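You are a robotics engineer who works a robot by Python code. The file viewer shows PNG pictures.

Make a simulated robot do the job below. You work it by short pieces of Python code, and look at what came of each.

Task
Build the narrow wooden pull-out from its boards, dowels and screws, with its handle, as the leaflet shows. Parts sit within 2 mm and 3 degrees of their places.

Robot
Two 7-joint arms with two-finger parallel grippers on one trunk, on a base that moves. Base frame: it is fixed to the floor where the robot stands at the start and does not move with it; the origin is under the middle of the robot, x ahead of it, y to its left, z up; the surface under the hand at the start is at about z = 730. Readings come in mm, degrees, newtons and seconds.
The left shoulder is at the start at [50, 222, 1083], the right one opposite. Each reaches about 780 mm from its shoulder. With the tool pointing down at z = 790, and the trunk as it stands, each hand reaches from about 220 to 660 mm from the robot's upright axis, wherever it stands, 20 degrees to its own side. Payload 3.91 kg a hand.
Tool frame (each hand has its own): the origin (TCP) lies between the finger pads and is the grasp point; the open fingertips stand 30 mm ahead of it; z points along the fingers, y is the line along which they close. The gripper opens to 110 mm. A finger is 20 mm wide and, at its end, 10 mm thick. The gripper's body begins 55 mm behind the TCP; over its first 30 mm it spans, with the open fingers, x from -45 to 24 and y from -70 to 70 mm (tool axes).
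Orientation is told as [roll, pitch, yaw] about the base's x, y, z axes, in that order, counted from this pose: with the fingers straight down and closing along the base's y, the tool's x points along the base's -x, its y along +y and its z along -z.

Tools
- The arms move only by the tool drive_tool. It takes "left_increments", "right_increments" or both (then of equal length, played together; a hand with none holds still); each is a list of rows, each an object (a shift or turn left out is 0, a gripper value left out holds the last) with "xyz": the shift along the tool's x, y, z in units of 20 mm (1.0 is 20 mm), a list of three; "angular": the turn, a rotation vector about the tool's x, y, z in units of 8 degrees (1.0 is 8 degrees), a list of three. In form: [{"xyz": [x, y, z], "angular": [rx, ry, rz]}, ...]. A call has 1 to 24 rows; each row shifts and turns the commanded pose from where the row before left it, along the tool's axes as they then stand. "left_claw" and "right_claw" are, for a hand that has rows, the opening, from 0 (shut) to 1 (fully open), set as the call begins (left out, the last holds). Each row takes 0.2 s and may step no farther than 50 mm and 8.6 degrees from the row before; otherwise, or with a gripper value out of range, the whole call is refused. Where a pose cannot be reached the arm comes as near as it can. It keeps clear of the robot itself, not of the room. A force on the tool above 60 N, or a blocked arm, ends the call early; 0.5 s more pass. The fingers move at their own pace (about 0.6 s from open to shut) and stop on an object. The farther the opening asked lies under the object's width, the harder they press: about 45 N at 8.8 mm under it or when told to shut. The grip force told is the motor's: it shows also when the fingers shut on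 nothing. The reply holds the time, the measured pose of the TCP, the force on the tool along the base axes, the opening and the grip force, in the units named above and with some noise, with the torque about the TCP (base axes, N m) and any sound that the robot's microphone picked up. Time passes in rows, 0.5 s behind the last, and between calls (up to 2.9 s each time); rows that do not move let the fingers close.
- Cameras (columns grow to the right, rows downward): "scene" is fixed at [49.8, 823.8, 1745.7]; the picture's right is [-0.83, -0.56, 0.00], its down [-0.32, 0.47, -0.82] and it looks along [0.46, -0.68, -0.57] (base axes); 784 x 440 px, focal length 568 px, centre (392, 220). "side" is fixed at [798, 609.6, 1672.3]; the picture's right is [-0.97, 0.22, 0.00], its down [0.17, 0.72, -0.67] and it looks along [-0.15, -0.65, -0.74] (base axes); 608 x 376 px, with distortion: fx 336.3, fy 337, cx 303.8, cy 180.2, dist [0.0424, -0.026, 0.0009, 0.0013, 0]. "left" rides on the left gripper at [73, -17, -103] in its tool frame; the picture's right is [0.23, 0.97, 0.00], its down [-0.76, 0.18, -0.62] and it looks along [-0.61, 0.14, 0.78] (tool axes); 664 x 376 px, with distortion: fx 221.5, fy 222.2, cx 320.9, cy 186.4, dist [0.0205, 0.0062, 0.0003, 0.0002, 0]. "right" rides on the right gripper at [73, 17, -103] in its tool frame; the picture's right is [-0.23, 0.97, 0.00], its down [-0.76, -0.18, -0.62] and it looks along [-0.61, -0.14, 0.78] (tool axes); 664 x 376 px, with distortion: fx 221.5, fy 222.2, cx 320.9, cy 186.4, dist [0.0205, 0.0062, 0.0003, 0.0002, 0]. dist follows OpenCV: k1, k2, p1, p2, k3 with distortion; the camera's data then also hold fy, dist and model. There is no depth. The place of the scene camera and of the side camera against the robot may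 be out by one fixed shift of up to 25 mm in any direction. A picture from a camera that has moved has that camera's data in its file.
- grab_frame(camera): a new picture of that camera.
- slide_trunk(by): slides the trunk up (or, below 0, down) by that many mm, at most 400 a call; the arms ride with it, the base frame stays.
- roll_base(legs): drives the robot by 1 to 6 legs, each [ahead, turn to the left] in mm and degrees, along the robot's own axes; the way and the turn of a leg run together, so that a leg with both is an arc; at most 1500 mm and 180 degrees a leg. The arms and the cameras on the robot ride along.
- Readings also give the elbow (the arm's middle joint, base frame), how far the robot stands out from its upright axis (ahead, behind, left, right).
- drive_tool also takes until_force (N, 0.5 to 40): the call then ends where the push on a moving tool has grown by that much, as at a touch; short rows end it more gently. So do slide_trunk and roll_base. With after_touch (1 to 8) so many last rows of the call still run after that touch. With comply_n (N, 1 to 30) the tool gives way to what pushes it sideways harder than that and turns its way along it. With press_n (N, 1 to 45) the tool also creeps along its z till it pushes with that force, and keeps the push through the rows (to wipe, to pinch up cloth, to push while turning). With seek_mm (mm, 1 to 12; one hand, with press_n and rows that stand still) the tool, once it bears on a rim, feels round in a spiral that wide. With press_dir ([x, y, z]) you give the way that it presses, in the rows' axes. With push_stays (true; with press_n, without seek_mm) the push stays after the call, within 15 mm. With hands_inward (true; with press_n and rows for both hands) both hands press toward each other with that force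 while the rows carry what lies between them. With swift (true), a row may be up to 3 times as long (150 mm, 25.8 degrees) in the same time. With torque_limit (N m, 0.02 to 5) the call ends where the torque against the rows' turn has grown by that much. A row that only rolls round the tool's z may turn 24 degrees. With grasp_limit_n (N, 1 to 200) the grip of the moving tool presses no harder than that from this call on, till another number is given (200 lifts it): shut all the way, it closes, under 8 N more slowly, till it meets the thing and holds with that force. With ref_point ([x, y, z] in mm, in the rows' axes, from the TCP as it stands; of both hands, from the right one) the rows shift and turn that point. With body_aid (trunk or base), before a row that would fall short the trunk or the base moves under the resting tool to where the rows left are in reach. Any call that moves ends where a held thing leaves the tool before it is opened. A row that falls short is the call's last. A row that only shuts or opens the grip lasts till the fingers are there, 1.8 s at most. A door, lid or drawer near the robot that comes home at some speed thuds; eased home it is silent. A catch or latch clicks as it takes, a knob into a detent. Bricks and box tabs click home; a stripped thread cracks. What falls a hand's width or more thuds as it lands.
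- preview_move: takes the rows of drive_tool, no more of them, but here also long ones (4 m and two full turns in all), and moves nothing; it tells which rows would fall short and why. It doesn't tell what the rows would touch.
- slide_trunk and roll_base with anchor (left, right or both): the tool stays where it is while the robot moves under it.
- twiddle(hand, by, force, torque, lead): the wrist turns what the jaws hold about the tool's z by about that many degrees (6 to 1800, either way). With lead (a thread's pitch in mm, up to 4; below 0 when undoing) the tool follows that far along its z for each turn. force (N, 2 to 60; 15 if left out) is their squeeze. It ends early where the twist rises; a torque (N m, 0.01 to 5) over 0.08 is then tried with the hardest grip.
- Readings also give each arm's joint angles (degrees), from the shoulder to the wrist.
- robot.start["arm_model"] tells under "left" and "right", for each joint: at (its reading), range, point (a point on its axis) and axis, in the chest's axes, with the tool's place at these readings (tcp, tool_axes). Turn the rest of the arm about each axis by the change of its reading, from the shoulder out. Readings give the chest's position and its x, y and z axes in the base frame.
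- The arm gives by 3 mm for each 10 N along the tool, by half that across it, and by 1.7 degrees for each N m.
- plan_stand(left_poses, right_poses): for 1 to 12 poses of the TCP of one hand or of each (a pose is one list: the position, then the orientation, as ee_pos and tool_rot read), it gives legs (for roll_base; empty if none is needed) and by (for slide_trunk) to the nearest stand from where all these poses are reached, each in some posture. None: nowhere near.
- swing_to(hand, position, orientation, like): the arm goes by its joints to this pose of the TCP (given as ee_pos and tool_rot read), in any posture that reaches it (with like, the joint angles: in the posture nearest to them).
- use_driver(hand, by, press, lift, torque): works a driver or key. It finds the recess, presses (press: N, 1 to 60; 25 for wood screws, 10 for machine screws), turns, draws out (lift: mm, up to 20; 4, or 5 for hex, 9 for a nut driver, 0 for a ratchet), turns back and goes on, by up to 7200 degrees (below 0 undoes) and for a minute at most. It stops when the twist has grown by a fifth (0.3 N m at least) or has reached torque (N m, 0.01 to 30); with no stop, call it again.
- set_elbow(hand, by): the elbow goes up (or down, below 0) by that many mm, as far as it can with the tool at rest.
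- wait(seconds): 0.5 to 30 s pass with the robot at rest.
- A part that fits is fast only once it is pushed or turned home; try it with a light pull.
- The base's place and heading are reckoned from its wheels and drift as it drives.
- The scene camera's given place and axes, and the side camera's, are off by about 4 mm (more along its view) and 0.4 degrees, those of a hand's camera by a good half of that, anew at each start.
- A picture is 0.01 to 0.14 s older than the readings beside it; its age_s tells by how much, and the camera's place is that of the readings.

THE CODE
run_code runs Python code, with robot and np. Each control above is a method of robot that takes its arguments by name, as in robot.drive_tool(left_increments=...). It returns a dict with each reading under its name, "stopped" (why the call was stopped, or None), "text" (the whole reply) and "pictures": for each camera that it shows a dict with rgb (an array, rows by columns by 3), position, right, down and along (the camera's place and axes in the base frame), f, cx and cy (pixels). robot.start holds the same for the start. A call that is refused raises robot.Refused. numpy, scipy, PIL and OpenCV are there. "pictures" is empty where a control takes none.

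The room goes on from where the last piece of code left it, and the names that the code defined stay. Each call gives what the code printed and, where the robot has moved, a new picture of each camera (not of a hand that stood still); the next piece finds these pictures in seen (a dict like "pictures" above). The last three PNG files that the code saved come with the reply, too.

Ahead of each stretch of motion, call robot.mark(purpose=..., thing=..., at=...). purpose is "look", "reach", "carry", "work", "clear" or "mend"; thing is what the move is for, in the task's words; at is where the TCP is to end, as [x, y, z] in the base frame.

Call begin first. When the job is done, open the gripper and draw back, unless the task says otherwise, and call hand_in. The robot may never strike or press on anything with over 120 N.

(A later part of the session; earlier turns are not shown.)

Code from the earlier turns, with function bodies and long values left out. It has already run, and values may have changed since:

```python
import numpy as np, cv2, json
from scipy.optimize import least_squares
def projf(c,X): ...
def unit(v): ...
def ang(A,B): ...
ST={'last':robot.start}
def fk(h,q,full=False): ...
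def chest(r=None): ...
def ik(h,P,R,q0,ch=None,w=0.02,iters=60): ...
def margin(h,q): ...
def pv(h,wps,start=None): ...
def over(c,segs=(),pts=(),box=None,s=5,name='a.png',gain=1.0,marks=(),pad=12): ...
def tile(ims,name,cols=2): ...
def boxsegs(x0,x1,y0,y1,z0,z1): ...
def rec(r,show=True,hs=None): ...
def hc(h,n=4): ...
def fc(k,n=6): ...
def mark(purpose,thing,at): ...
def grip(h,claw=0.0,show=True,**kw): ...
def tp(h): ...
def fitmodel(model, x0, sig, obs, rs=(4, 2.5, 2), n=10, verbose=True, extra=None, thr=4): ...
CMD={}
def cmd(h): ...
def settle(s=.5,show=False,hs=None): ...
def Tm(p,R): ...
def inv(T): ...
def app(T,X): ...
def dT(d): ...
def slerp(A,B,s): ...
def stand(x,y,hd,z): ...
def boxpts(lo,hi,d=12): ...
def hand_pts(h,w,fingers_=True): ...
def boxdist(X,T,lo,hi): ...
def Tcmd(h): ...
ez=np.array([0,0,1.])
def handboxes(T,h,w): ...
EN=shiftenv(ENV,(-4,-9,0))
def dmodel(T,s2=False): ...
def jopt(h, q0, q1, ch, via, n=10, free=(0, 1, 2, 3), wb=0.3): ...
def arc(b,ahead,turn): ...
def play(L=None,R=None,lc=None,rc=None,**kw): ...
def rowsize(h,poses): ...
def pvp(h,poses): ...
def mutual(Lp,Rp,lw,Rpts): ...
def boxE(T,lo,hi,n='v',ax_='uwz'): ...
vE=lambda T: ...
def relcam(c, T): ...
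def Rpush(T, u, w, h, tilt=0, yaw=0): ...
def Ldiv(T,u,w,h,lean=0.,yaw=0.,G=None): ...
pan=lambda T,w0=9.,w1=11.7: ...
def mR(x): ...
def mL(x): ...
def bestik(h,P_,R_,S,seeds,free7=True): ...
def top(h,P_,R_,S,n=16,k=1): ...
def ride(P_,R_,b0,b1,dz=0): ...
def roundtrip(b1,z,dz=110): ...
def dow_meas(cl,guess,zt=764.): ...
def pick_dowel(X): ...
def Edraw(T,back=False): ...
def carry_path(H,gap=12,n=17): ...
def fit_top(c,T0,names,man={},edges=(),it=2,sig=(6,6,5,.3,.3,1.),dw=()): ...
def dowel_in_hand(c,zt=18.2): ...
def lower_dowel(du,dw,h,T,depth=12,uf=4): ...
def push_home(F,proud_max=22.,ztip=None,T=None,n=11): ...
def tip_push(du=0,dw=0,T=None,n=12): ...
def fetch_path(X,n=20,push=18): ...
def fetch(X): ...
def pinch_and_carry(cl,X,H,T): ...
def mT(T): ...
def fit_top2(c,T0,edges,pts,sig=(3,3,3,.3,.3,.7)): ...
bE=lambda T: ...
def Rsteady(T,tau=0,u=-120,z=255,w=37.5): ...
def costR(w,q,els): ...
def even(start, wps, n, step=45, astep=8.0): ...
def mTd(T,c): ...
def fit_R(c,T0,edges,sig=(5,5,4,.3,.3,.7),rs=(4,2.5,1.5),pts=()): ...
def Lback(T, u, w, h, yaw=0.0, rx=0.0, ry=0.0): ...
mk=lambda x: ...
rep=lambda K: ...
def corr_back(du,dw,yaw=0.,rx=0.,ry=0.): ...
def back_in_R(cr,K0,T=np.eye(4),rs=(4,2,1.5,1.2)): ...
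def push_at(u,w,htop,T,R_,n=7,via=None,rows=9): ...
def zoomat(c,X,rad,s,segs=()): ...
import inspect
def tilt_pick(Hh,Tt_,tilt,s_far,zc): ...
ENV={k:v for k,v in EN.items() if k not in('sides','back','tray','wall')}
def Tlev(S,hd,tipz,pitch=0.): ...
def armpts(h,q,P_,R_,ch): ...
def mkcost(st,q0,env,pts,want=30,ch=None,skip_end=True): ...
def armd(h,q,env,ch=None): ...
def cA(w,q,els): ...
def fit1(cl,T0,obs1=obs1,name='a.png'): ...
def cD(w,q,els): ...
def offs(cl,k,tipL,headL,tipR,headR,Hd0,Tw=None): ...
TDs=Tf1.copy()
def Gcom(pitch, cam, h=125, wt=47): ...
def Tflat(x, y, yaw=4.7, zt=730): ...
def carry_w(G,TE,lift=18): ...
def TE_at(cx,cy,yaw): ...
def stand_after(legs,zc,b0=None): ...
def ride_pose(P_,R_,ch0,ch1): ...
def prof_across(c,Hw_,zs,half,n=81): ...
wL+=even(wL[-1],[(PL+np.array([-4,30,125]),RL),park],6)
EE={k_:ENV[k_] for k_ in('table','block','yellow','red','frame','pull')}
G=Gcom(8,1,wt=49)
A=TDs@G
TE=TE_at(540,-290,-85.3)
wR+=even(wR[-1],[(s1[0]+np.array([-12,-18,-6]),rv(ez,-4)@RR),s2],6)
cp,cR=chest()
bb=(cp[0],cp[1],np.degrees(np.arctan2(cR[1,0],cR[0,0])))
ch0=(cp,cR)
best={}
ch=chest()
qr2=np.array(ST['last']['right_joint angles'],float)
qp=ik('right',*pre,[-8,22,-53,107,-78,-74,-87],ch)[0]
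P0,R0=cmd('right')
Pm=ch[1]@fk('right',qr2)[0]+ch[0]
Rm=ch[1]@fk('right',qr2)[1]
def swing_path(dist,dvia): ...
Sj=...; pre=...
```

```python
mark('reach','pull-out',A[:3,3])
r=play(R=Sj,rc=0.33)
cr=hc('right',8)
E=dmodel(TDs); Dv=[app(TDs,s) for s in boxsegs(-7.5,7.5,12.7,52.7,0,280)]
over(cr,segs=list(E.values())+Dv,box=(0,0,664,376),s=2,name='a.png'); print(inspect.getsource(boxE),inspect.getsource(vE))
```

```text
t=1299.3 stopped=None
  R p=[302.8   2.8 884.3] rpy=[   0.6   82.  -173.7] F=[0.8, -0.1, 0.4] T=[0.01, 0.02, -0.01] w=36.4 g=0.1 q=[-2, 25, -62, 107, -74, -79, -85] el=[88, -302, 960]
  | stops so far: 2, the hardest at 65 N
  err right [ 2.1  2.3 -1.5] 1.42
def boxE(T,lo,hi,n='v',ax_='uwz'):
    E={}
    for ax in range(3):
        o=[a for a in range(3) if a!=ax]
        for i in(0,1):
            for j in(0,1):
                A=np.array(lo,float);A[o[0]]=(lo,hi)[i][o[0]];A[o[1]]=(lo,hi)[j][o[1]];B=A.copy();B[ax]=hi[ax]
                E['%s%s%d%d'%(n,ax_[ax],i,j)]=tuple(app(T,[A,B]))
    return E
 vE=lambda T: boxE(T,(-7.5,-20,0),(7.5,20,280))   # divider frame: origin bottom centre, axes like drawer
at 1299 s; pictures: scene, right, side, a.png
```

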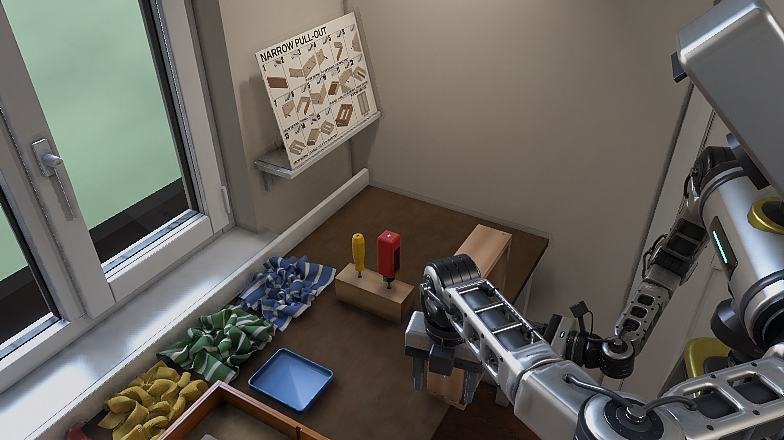

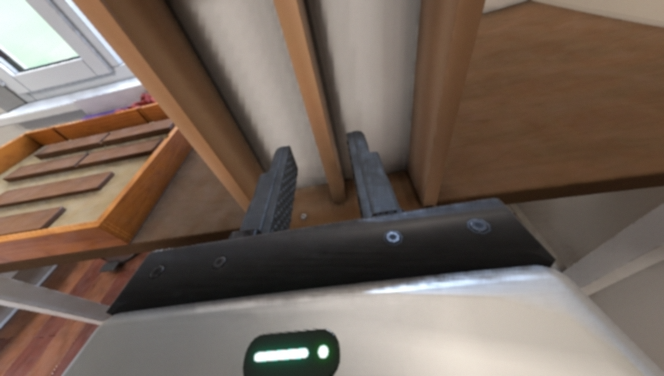

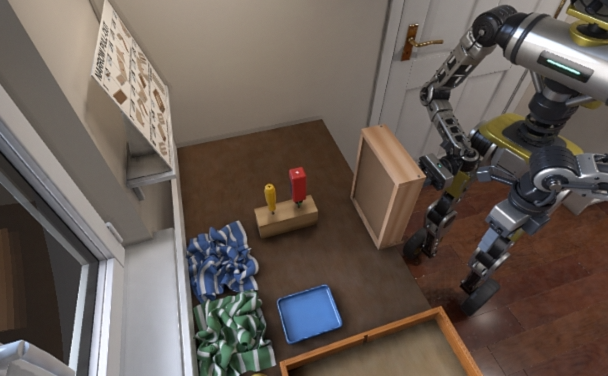

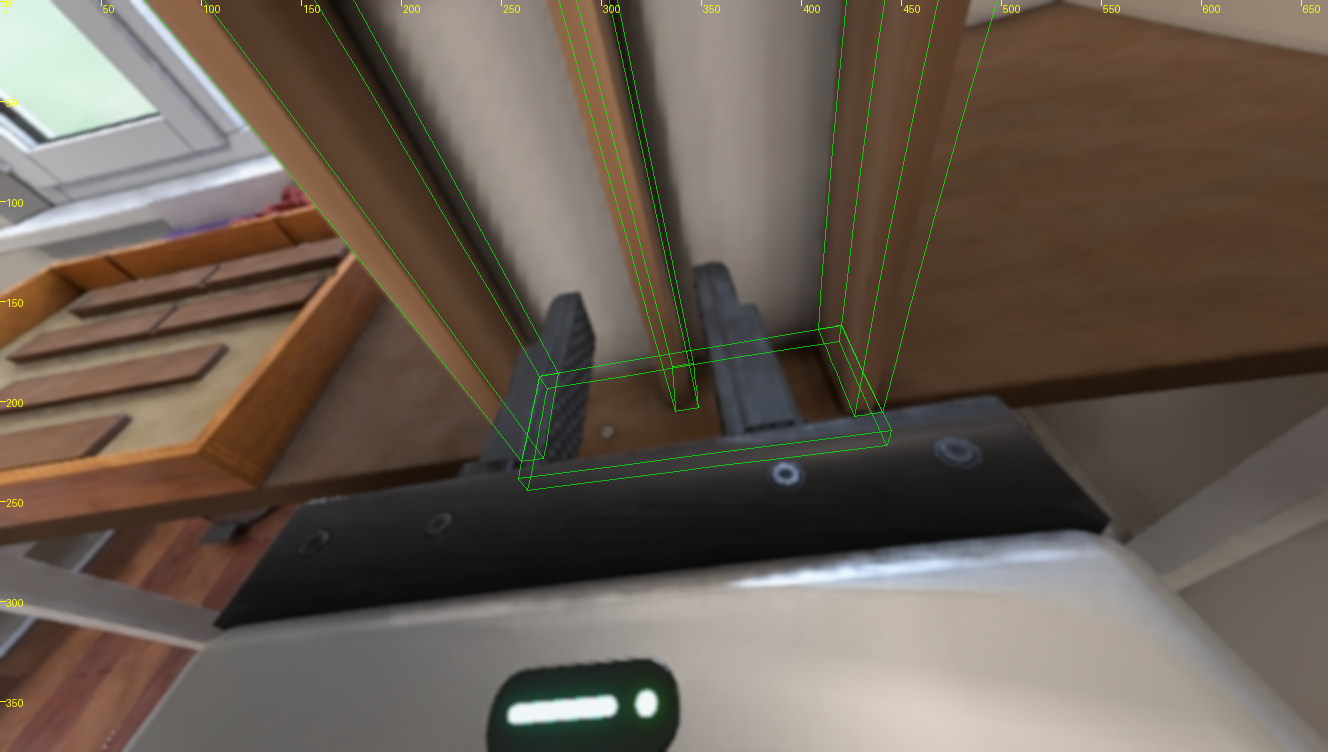

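```python
def fullE(T):
    E=dmodel(T); E.update(boxE(T,(-7.5,12.7,0),(7.5,52.7,280),'v')); return E
# hand-picked points on the long edges
pk={'az11':[(76,6),(127,75),(165,123)],'bz01':[(483,5),(466,90),(447,180)],'vz11':[(274,2),(304,100),(330,188)]}
def f(x):
    E=fullE(TDs@dT([x[0],x[1],0,0,0,x[2]])); o=[]
    for n,P_ in pk.items():
        a,b=projf(cr,np.array(E[n][0])+(np.array(E[n][1])-E[n][0])*np.array([[.1],[.7]])); d=unit(np.r_[b-a,0])[:2]
        o+=[float((np.array(p)-a)@np.array([-d[1],d[0]])) for p in P_]
    return np.r_[o,x[2]/1.5]
s=least_squares(f,np.zeros(3)); print(s.x.round(1),s.fun.round(1)); T0=TDs@dT([s.x[0],s.x[1],0,0,0,s.x[2]])
obsR=[('az11',(.15,.75)),('az01',(.15,.75)),('bz01',(.05,.75)),('bz11',(.05,.75)),('vz11',(.05,.72)),('vz01',(.05,.72)),('vu10',(.15,.85)),('bu10',(.15,.85))]
x=fitmodel(lambda x:fullE(T0@dT(x)),np.zeros(6),(5,5,2,.3,.3,1.5),[(cr,n,t_) for n,t_ in obsR],rs=(3,2,1.5),thr=2.5); TDr=T0@dT(x)
print((inv(TDs)@TDr)[:3,3].round(1),np.degrees(np.arctan2(TDr[1,0],TDr[0,0])))
E=fullE(TDr); over(cr,segs=[E[n] for n,_ in obsR]+[E['fu01']],box=(60,0,520,250),s=2.9,name='a.png',gain=1.3)
```

```text
[ 4.7 -1.7  1.2] [ 3.2 -1.6 -3.  -3.5  1.   4.7 -0.2  0.6  0.4  0.8]
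fit [-0.9  -0.97 -2.67  0.29  0.11 -1.93] [('az11', 10, 0.14, 0.25), ('az01', 9, -0.2, 0.07), ('bz01', 5, -0.14, 0.13), ('bz11', 3, 0.23, 0.14), ('vz11', 9, 0.38, 0.2), ('vz01', 7, -0.36, 0.59), ('vu10', 10, 0.03, 0.41), ('bu10', 10, -0.02, 0.09)]
[ 3.8 -2.6 -2.7] 93.64514513254186
at 1299 s; pictures: a.png
```

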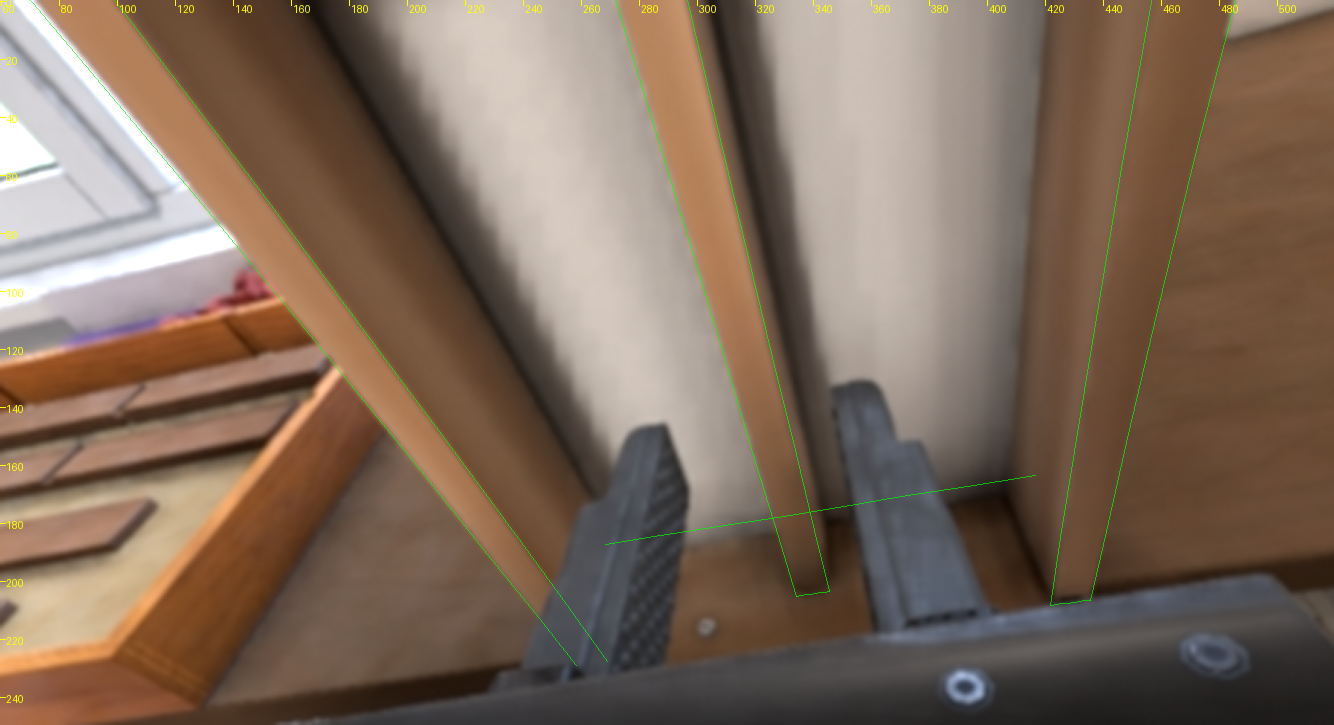

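```python
A=TDr@G; P0,R0=cmd('right'); tgt=(A[:3,3]-A[:3,2]*6,A[:3,:3])
w=[(P0+(tgt[0]-P0)*s,slerp(R0,tgt[1],min(1,s*1.6))) for s in(.18,.45,.72,.9,1)]
r=play(R=w)
cr=hc('right',8)
obsR=[('az11',(.15,.7)),('az01',(.15,.7)),('bz01',(.3,.7)),('bz11',(.3,.7)),('vz11',(.5,.72)),('vz01',(.5,.72))]
E=fullE(TDr); over(cr,segs=[E[n] for n,_ in obsR],box=(0,0,664,376),s=2,name='a.png',gain=1.3)
```

```text
t=1300.8 stopped=None
  R p=[390.2  18.  868.6] rpy=[   0.8   81.6 -174. ] F=[0.1, 0.1, 0.3] T=[-0.05, -0.01, 0.01] w=36.4 g=0.2 q=[7, 22, -57, 95, -66, -70, -83] el=[127, -269, 961]
  | stops so far: 2, the hardest at 65 N
  err right [ 2.5 -1.4 -0. ] 1.56
at 1301 s; pictures: scene, right, side, a.png
```

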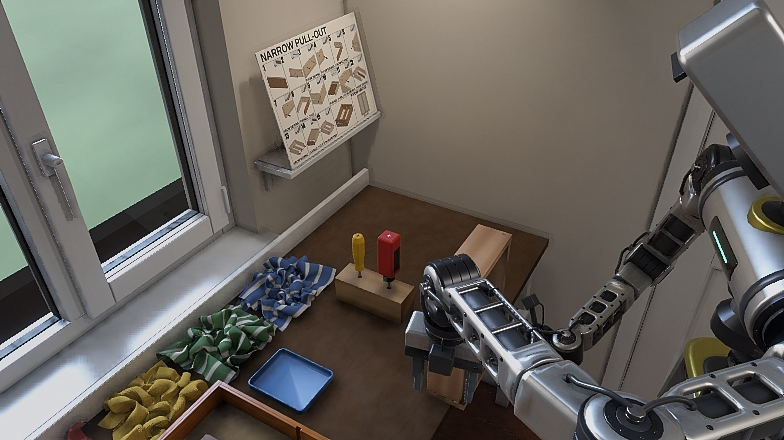

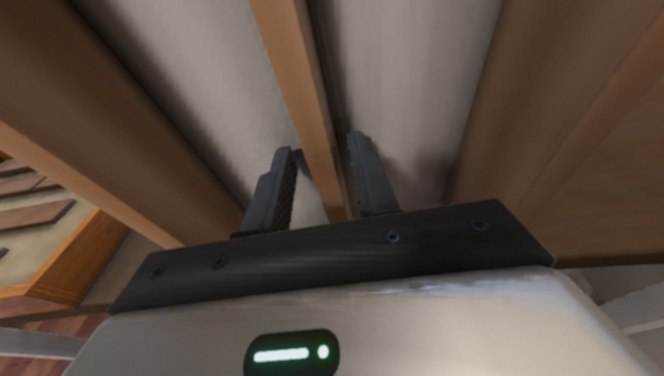

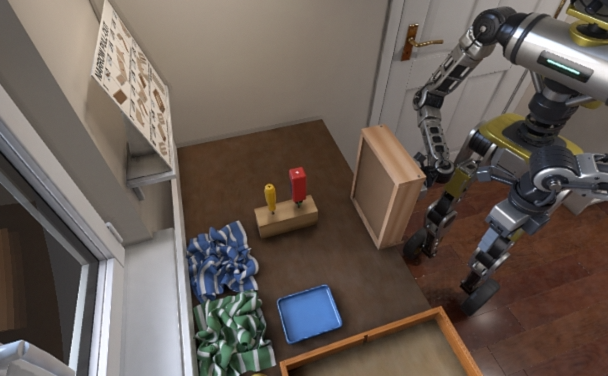

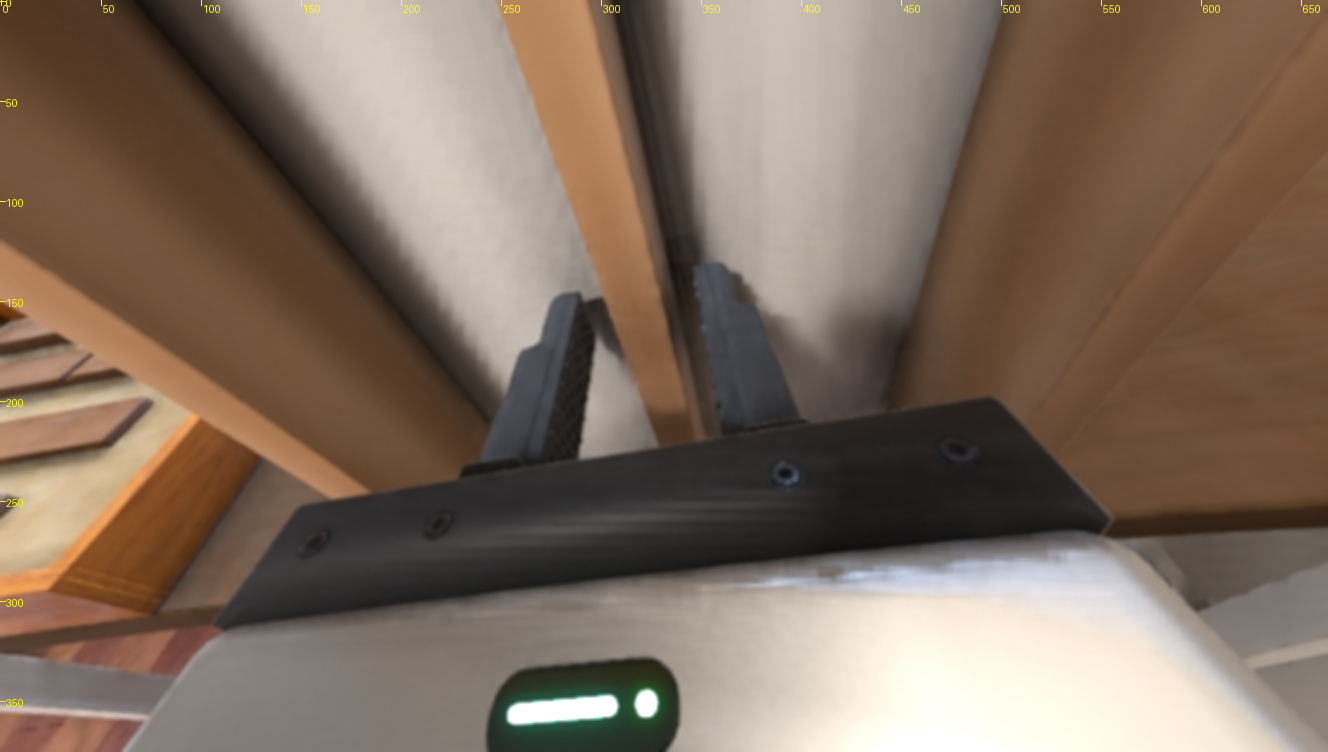

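```python
def nearE(T):
    L_={'a_out':((110,75,40),(110,75,125)),'a_in':((95,75,40),(95,75,135)),'b_out':((-110,75,45),(-110,75,160)),'b_in':((-95,75,45),(-95,75,175)),'v_l':((7.5,52.7,85),(7.5,52.7,190)),'v_r':((-7.5,52.7,85),(-7.5,52.7,190)),'p_b':((-95,12.5,50),(-95,12.5,180))}
    return {n:tuple(app(T,np.array(v,float))) for n,v in L_.items()}
x=fitmodel(lambda x:nearE(TDr@dT(x)),np.zeros(6),(4,4,1,.5,.5,1.0),[(cr,n,(.05,.95)) for n in nearE(TDr)],rs=(5,3,2,1.5),thr=2.); TDq=TDr@dT(x)
over(cr,segs=list(nearE(TDq).values()),box=(0,0,664,280),s=2,name='a.png',gain=1.3)
Gn=inv(TDq)@Tm(*cr['tcp']); print(Gn[:3,3].round(1),Gn[:3,:3].round(3),ang(Gn[:3,:3],G[:3,:3]))
```

```text
fit [ 0.25  0.2   0.01 -0.08 -0.04  0.23] [('a_out', 3, -0.33, 0.1), ('a_in', 5, 0.03, 0.74), ('b_out', 2, -1.82, 0.02), ('b_in', 2, -0.45, 0.27), ('v_l', 10, 0.75, 0.33), ('v_r', 10, -0.85, 0.32), ('p_b', 9, 0.62, 0.16)]
[  1.6  57.  125.9] [[ 0.01 -1.    0.02]
 [-0.14 -0.02 -0.99]
 [ 0.99  0.   -0.14]] 1.3432483481107187
at 1301 s; pictures: a.png
```

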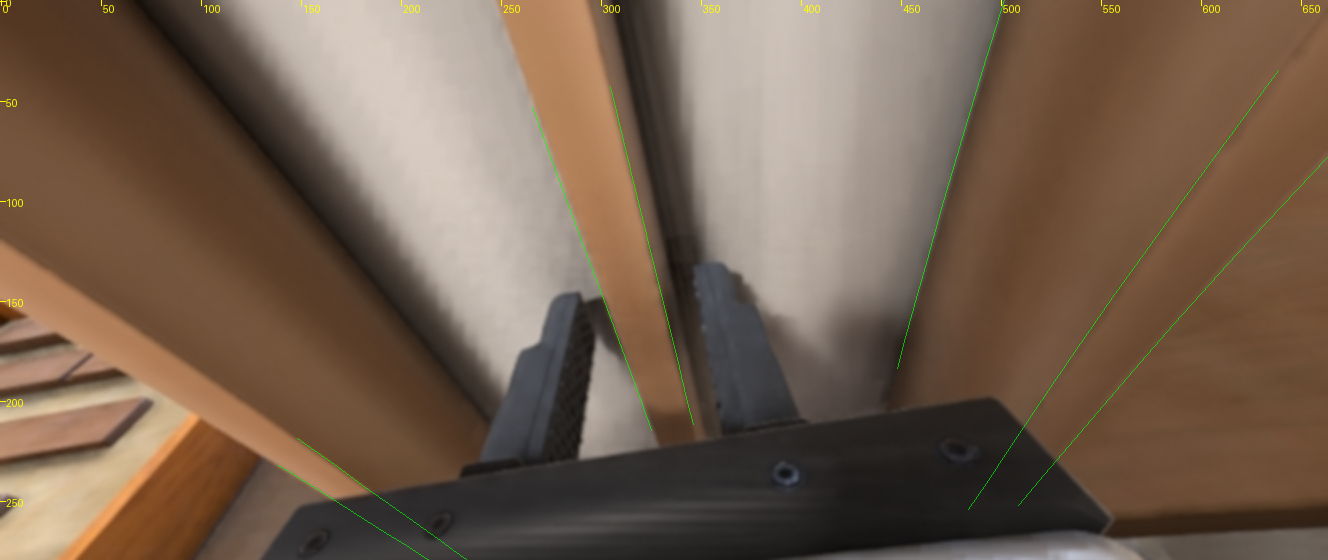

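```python
Tn=Tm(*cr['tcp']); Trel=inv(Tn)@TDq@G; Tc=Tcmd('right')@Trel; P0,R0=cmd('right')
r=play(R=[(P0+(Tc[:3,3]-P0)*s,slerp(R0,Tc[:3,:3],s)) for s in(.6,1)],until_force=4)
if not r['stopped']:
    r=grip('right',0.0,grasp_limit_n=200); r=settle(.5); print(r['right_mean force'],r['right_grip_width'],r['right_grasp_force'])
cr=hc('right',8)
x=fitmodel(lambda x:nearE(TDq@dT(x)),np.zeros(6),(4,4,1,.5,.5,1.0),[(cr,n,(.05,.95)) for n in nearE(TDq)],rs=(4,3,2,1.5),thr=2.); TDg=TDq@dT(x)
over(cr,segs=list(nearE(TDg).values()),box=(0,0,664,280),s=2,name='a.png',gain=1.3)
Gn=inv(TDg)@Tm(*cr['tcp']); print(Gn[:3,3].round(1),ang(Gn[:3,:3],G[:3,:3])); cr_grip=cr
```

```text
t=1301.5 stopped=None
  R p=[399.3  17.1 869. ] rpy=[  -0.5   81.9 -176.6] F=[0.1, -0.1, 0.0] T=[-0.02, 0.05, -0.01] w=36.4 g=0.1 q=[8, 22, -56, 94, -66, -70, -83] el=[133, -268, 960]
  | stops so far: 2, the hardest at 65 N
  err right [ 1.4 -1.7 -1.4] 1.61
t=1302.2 stopped=None
  R p=[398.1  16.5 868.9] rpy=[  -1.    81.8 -177.3] F=[0.7, 0.2, 0.0] T=[-0.01, -0.02, -0.19] w=14.4 g=45.4 q=[8, 22, -56, 94, -66, -71, -83] el=[134, -266, 960]
  | stops so far: 2, the hardest at 65 N
[0.15, 0.4, -0.57] 14.4 44.9
fit [-1.16 -2.92  0.   -1.48  0.39  0.08] [('a_out', 2, -0.51, 0.1), ('a_in', 3, 0.44, 0.56), ('b_out', 0), ('b_in', 2, -0.1, 0.75), ('v_l', 7, 0.48, 0.59), ('v_r', 6, -0.43, 0.38), ('p_b', 9, -0.05, 0.5)]
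[ -0.1  48.9 127.6] 1.6360701858280302
at 1303 s; pictures: scene, right, side, a.png
```

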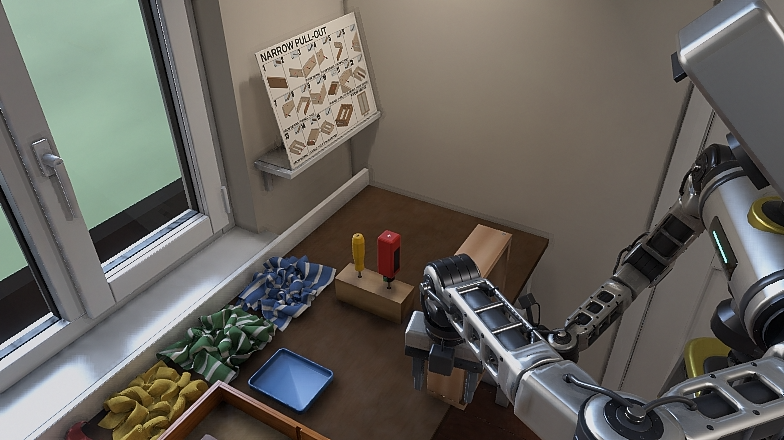

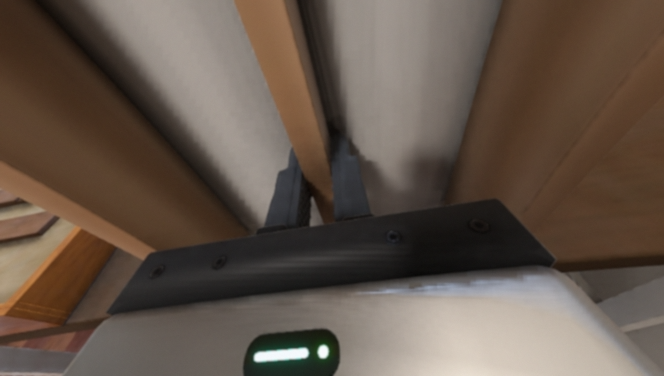

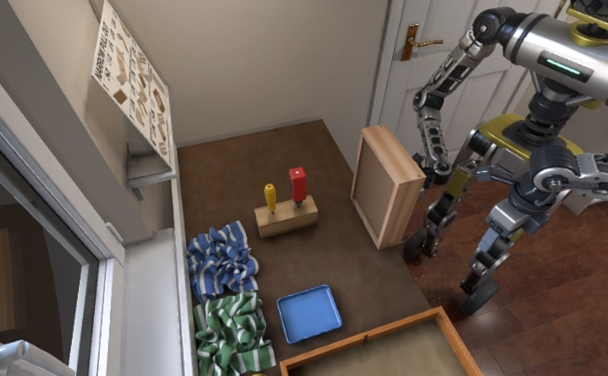

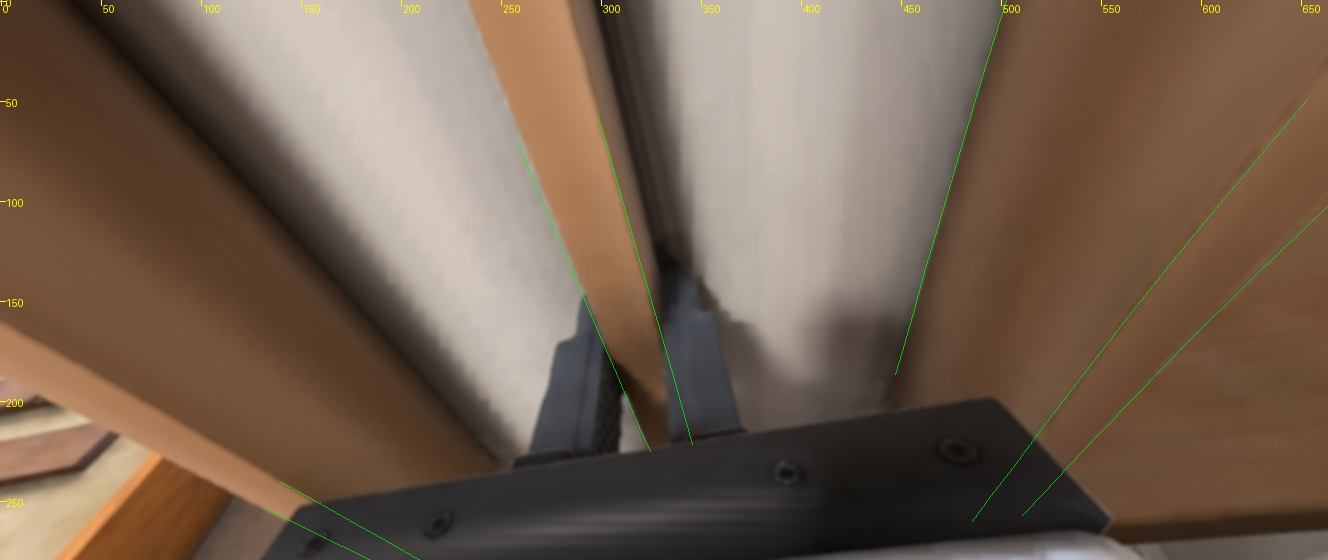

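```python
CMD.pop('right',None); Tn=Tcmd('right')
TDn=TDq.copy(); Gn=inv(TDn)@Tn; Gn[0,3]=0; Gn[1,3]=49; print(Gn[:3,3].round(1),ang(Gn[:3,:3],G[:3,:3])); TDn=Tn@inv(Gn)
zt=TDn[2,3]-15; print('table z by the front',zt.round(1))
TE=TE_at(543,-292,-85.3); TE[2,3]=729
dpts=np.vstack([boxpts((-110,0,0),(110,75,295),15),boxpts((-110,0,-15),(110,88,0),12),boxpts((-68,60,-51),(68,73,-15),10)])
def drawer_path(keys):
    C=np.array([0,37,125.]); A_=app(TDn,C); B_=app(TE,C); out=[]
    for s,sr,z in keys:
        R_=slerp(TDn[:3,:3],TE[:3,:3],sr); p=A_+(B_-A_)*s; p[2]=z; T=Tm(p-R_@C,R_)@Gn; out.append((T[:3,3],T[:3,:3]))
    return out
z0=app(TDn,[0,37,125.])[2]
keys=[(0,0,z0+22),(.28,.08,z0+42),(.6,.42,z0+42),(.86,.8,z0-12),(1,1,729+37+28)]
wp=drawer_path(keys); wlift=[(Tn[:3,3]+ez*s,Tn[:3,:3]) for s in(2,7,15,22)]
wc=even(wp[0],wp[1:],22); print(rowsize('right',wlift+wc))
EW=dict(ENV); EW={k_:EW[k_] for k_ in('table','block','yellow','red')}; EW['wall']=EN['wall']; EW['tab']=(Tm(np.array([650,-45,835.]),np.eye(3)),(-10,-55,-12),(10,0,12)); EW.update(handboxes(Tm(*tp('left')),'left',66))
best={}; q=np.array(ST['last']['right_joint angles'],float); ch=chest(); mm=99; fa=999
for x in wc:
    X=app(Tm(*x)@inv(Gn),dpts)
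    for n,v in EW.items(): best[n]=min(best.get(n,999),round(float(boxdist(X,*v).min())))
    q,e,a_,J=ik('right',*x,q,ch); mm=min(mm,margin('right',q).min()); fa=min(fa,boxdist(J[3]+(J[5]-J[3])*np.linspace(0,1,10)[:,None],Tm(*x)@inv(Gn),(-110,0,-51),(110,88,295)).min())
print(best,q.round(),round(mm),round(fa)); print([round(float(boxdist(app(Tm(*x)@inv(Gn),dpts),*EW['table']).min())) for x in wc])
Tend=TE@Gn; print(pv('right',[wlift[-1]]+wc[1::2]+[(Tend[:3,3]-ez*6,Tend[:3,:3])],start=cmd('right')))
cs=fc('side',4); cs2=fc('scene',4); S=list(fullE(TE).values())+[app(TE,s) for s in boxsegs(-68,68,60,73,-51,-15)]
tile([over(cs,segs=S,box=(170,90,430,270),s=2.6,name=None),over(cs2,segs=S,box=(310,170,570,350),s=2.6,name=None)],'a.png')
```

```text
[  0.   49.  126.3] 0.32093554503495275
table z by the front 727.5
(np.float64(32.5), np.float64(5.8))
{'table': -7, 'block': 10, 'yellow': 117, 'red': 35, 'wall': 83, 'tab': 28, 'left_fing': 230, 'left_body': 216, 'left_cam': 163} [  37.   34.   -0.   38.   34.  -83. -100.] 26 149
[-7, -2, 3, 4, 7, 14, 15, 15, 16, 18, 21, 23, 24, 26, 28, 29, 31, 33, 34, 33, 31, 28]
every row is in reach
at 1303 s; pictures: scene, side, a.png
```

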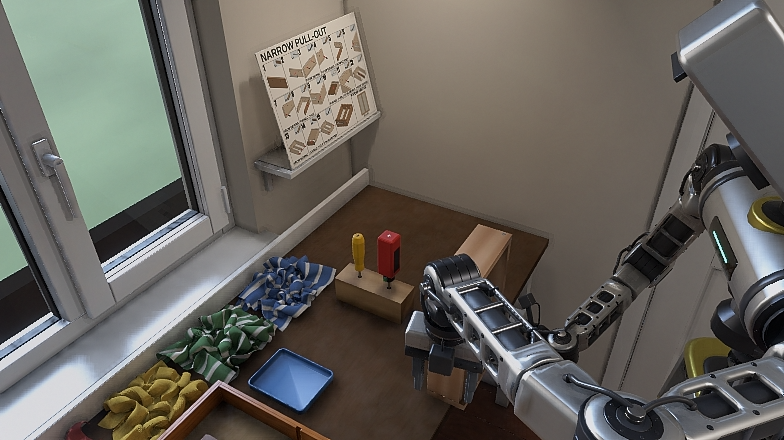

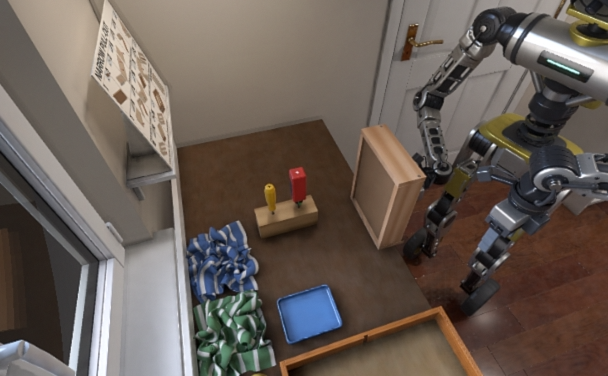

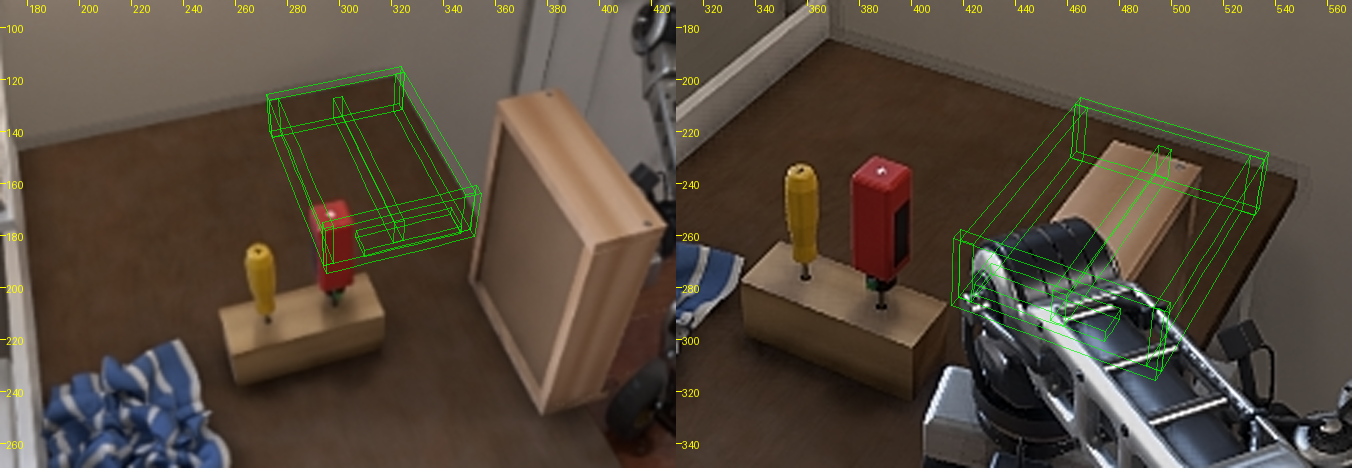

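```python
def drawer_path2(keys):
    C=np.array([0,37,125.]); A_=app(TDn,C); B_=app(TE,C); out=[]
    for sx,sy,sr,z in keys:
        R_=slerp(TDn[:3,:3],TE[:3,:3],sr); p=A_+(B_-A_)*np.array([sx,sy,0]); p[2]=z; T=Tm(p-R_@C,R_)@Gn; out.append((T[:3,3],T[:3,:3]))
    return out
TE=TE_at(540,-300,-85.3); TE[2,3]=729
keys=[(0,0,0,z0+40),(.06,.12,.02,z0+68),(.25,.45,.2,z0+72),(.55,.78,.52,z0+45),(.85,.96,.84,z0-15),(1,1,1,729+37+28)]
wp=drawer_path2(keys); wlift=[(Tn[:3,3]+ez*s,Tn[:3,:3]) for s in(2,8,20,32,40)]
wc=even(wp[0],wp[1:],24); print(rowsize('right',wlift+wc))
best={}; q=np.array(ST['last']['right_joint angles'],float); mm=99; fa=999
for x in wc:
    X=app(Tm(*x)@inv(Gn),dpts)
    for n,v in EW.items(): best[n]=min(best.get(n,999),round(float(boxdist(X,*v).min())))
    q,e,a_,J=ik('right',*x,q,ch); mm=min(mm,margin('right',q).min()); fa=min(fa,boxdist(J[3]+(J[5]-J[3])*np.linspace(0,1,10)[:,None],Tm(*x)@inv(Gn),(-110,0,-51),(110,88,295)).min())
print(best,q.round(),round(mm),round(fa)); print([round(float(boxdist(app(Tm(*x)@inv(Gn),dpts),*EW['table']).min())) for x in wc]); print([round(float(boxdist(app(Tm(*x)@inv(Gn),dpts),*EW['block']).min())) for x in wc])
Tend=TE@Gn; print(pv('right',[wlift[-1]]+wc[1::2]+[(Tend[:3,3]-ez*6,Tend[:3,:3])],start=cmd('right')))
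```

```text
(np.float64(29.4), np.float64(5.2))
{'table': 22, 'block': 40, 'yellow': 126, 'red': 59, 'wall': 67, 'tab': 46, 'left_fing': 217, 'left_body': 200, 'left_cam': 140} [  37.   35.   -3.   39.   38.  -83. -100.] 21 149
[22, 30, 33, 38, 43, 46, 42, 39, 36, 35, 35, 36, 38, 40, 41, 42, 42, 42, 42, 42, 40, 38, 33, 28]
[143, 143, 143, 139, 134, 126, 120, 114, 109, 103, 96, 89, 82, 74, 66, 57, 50, 45, 43, 45, 51, 57, 47, 40]
every row is in reach
at 1303 s; pictures: scene, side
```

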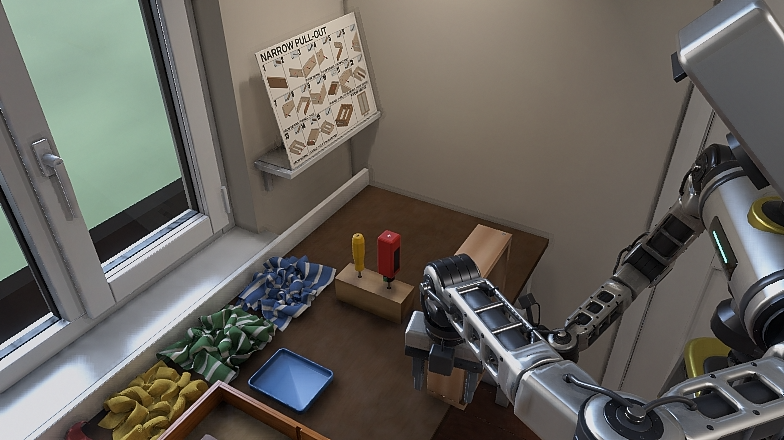

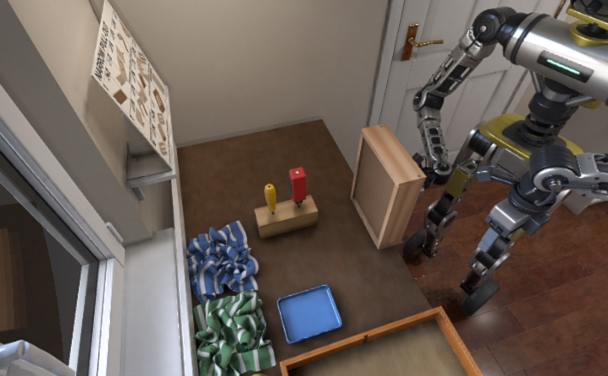

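```python
mark('carry','pull-out',Tend[:3,3])
wv=TDn[:3,1]
wlift=[(Tn[:3,3]+ez*s+wv*o,Tn[:3,:3]) for s,o in((2,0),(5,2),(9,6),(15,9))]
r=play(R=wlift); r=settle(.5); print(r['right_mean force'],r['right_ft_torque'],r['right_grip_width'])
cr=hc('right',8)
tile([over(cr,box=(0,0,664,280),s=1.6,name=None,gain=1.3),over(cr_grip,box=(0,0,664,280),s=1.6,name=None,gain=1.3)],'a.png',1)
```

```text
t=1304.5 stopped=None
  R p=[389.9  15.3 884.4] rpy=[   0.1   81.6 -176.1] F=[0.3, 0.3, -12.4] T=[0.0, 0.1, 0.0] w=14.4 g=44.4 q=[7, 23, -56, 99, -65, -72, -86] el=[125, -272, 961]
  | stops so far: 2, the hardest at 65 N
  err right [-0.8  0.6 -0.5] 0.38
[0.03, -0.08, -11.76] [-0.03, 0.13, 0.01] 14.4
at 1305 s; pictures: scene, right, side, a.png
```

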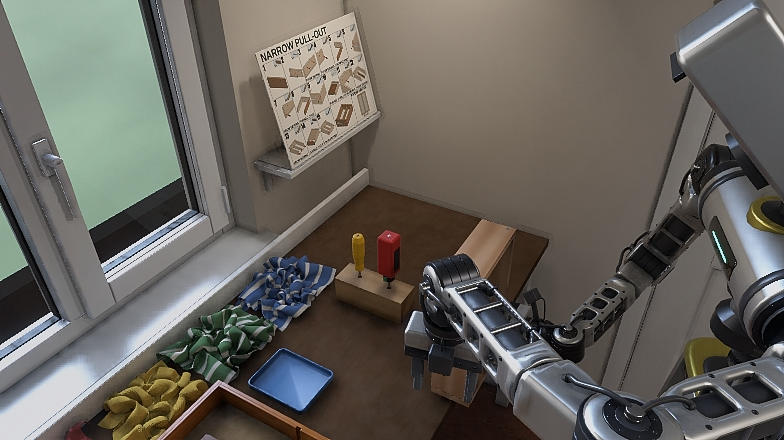

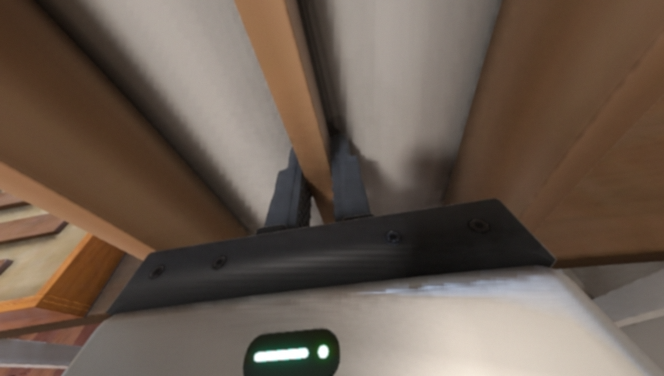

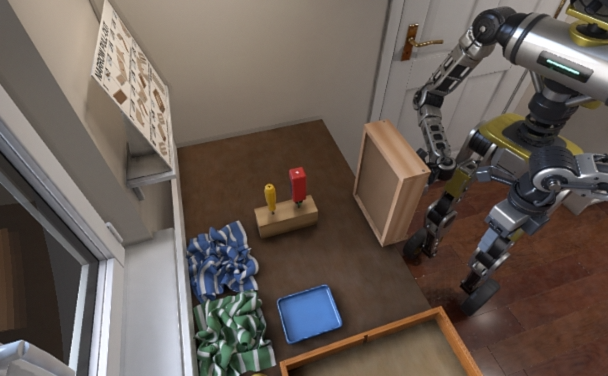

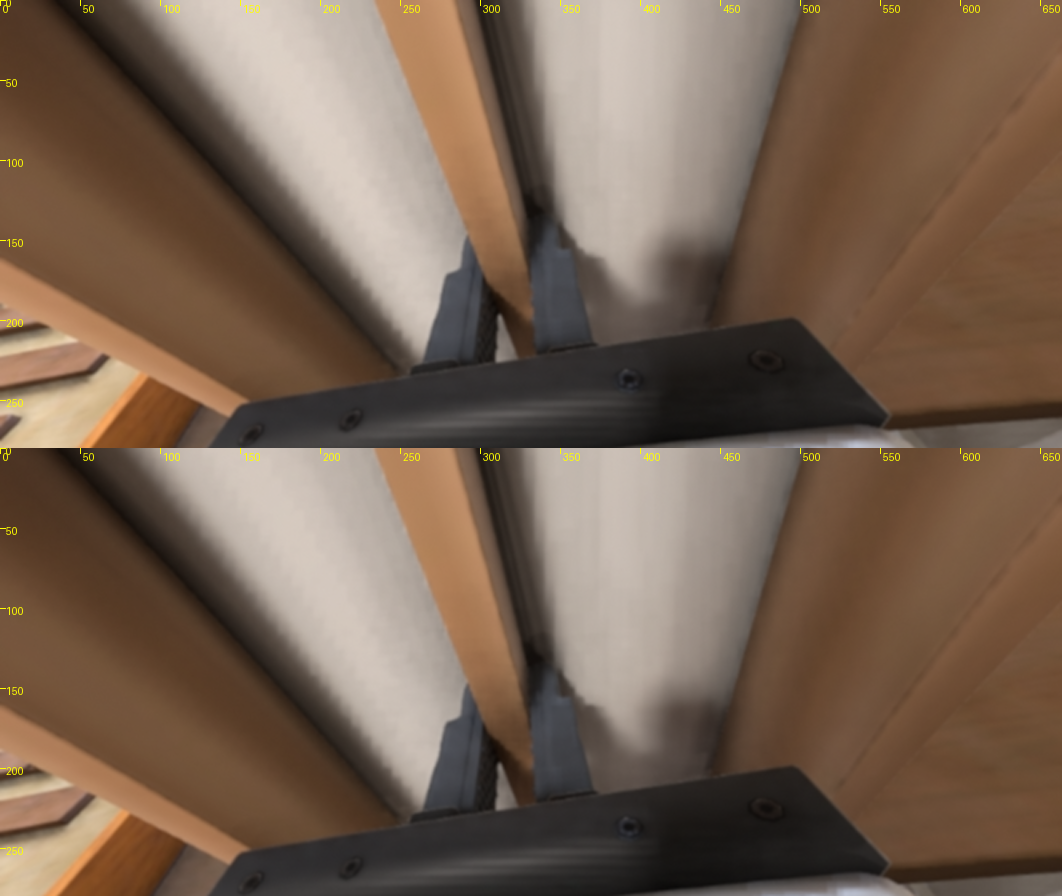

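```python
wp0=(wp[0][0]+wv*10,wp[0][1]); wpm=[(wp[1][0]+wv*8,wp[1][1])]+wp[2:]
wc=even(wp0,wpm,24); w1=[(Tn[:3,3]+ez*26+wv*10,Tn[:3,:3]),wp0]+wc[:13]
print(rowsize('right',w1),pvp('right',w1))
r=play(R=w1); r=settle(.5); print(r['right_mean force'],r['right_ft_torque'],r['right_grip_width'])
cr=hc('right',8); Tt_=Tm(*cr['tcp'])@inv(Gn)
over(cr,segs=list(nearE(Tt_).values()),box=(0,0,664,280),s=1.8,name='a.png',gain=1.2)
```

```text
(np.float64(29.5), np.float64(5.2)) every row is in reach
t=1308.8 stopped=None
  R p=[ 474.2 -227.3  921.9] rpy=[-22.9  32.7 124.7] F=[0.2, 0.1, -12.0] T=[0.06, 0.12, 0.02] w=14.4 g=45.2 q=[1, 47, -10, 114, 12, -82, -86] el=[151, -388, 1034]
  | stops so far: 2, the hardest at 65 N
  err right [-0.5  0.2  0. ] 0.47
[0.04, -0.18, -12.1] [-0.01, 0.05, 0.01] 14.4
at 1309 s; pictures: scene, right, side, a.png
```

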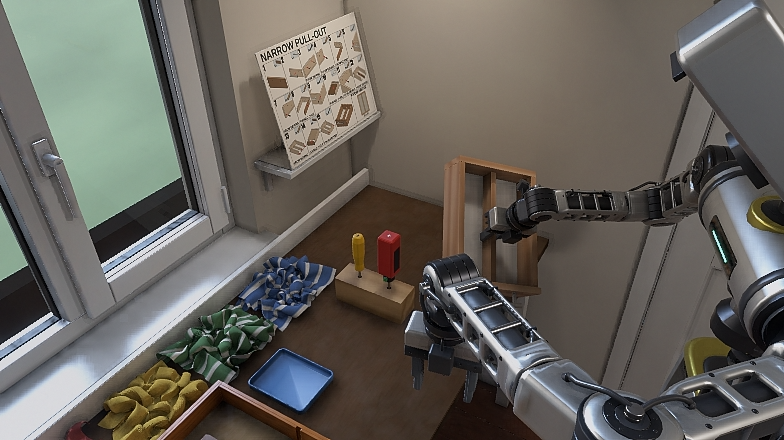

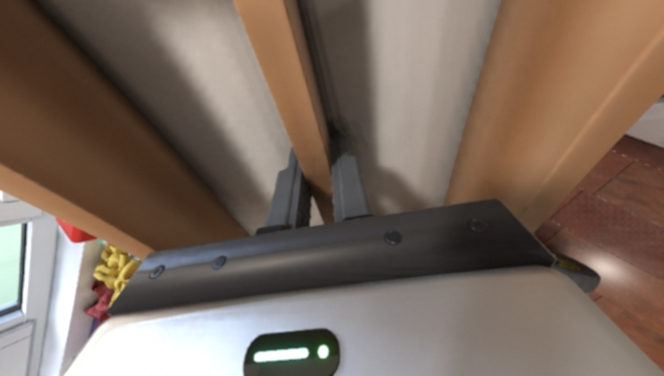

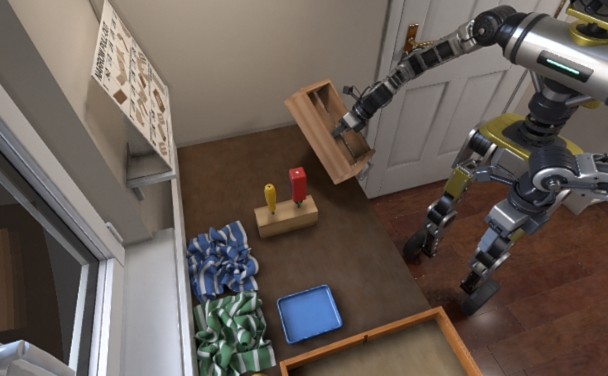

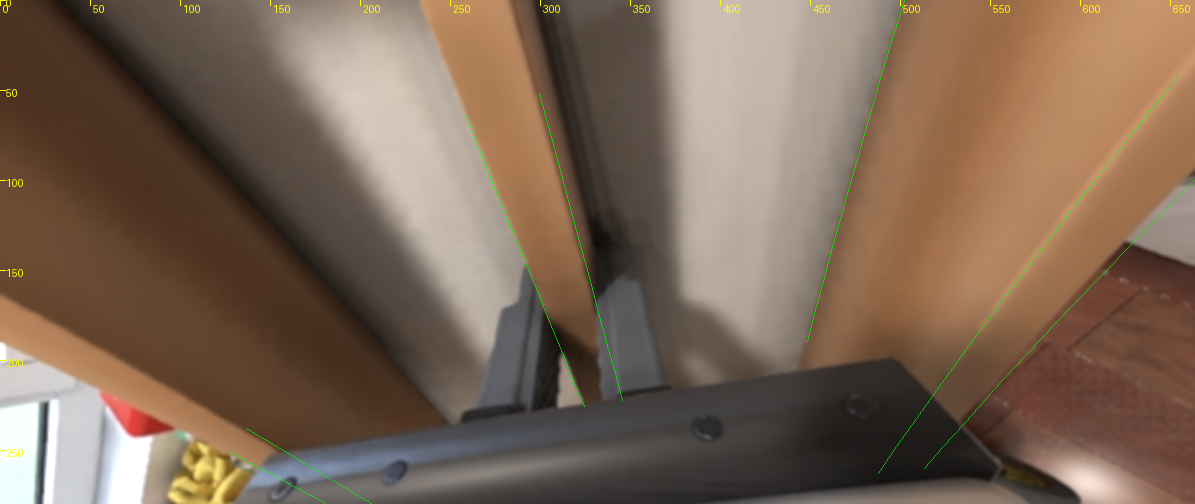

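```python
w2=wc[13:]; print(rowsize('right',w2),pvp('right',w2))
r=play(R=w2)
cr=hc('right',8); Tt_=Tm(*cr['tcp'])@inv(Gn); print(Tt_[:3,3].round(1),Tt_[:3,1].round(3))
cs=fc('side',4); cs2=fc('scene',4); E=fullE(Tt_); S=list(E.values())
tile([over(cs,segs=S,box=(230,80,390,220),s=4.3,name=None),over(cs2,segs=S,box=(390,170,570,330),s=3.8,name=None)],'a.png')
over(cr,segs=list(nearE(Tt_).values()),box=(0,0,664,280),s=1.8,name='b.png',gain=1.2)
```

```text
(np.float64(19.6), np.float64(5.2)) every row is in reach
t=1312.2 stopped=None
  R p=[ 540.7 -299.8  805.2] rpy=[ 0.1 -7.5 94.7] F=[-0.9, -0.4, -12.1] T=[-0.08, 0.01, 0.02] w=14.4 g=45.0 q=[36, 36, -5, 40, 40, -82, -98] el=[259, -303, 1056]
  | stops so far: 2, the hardest at 65 N
  err right [-0.6 -1.5  0.8] 0.55
[ 530.1 -175.2  756.7] [-0.  0.  1.]
at 1312 s; pictures: scene, right, side, a.png, b.png
```

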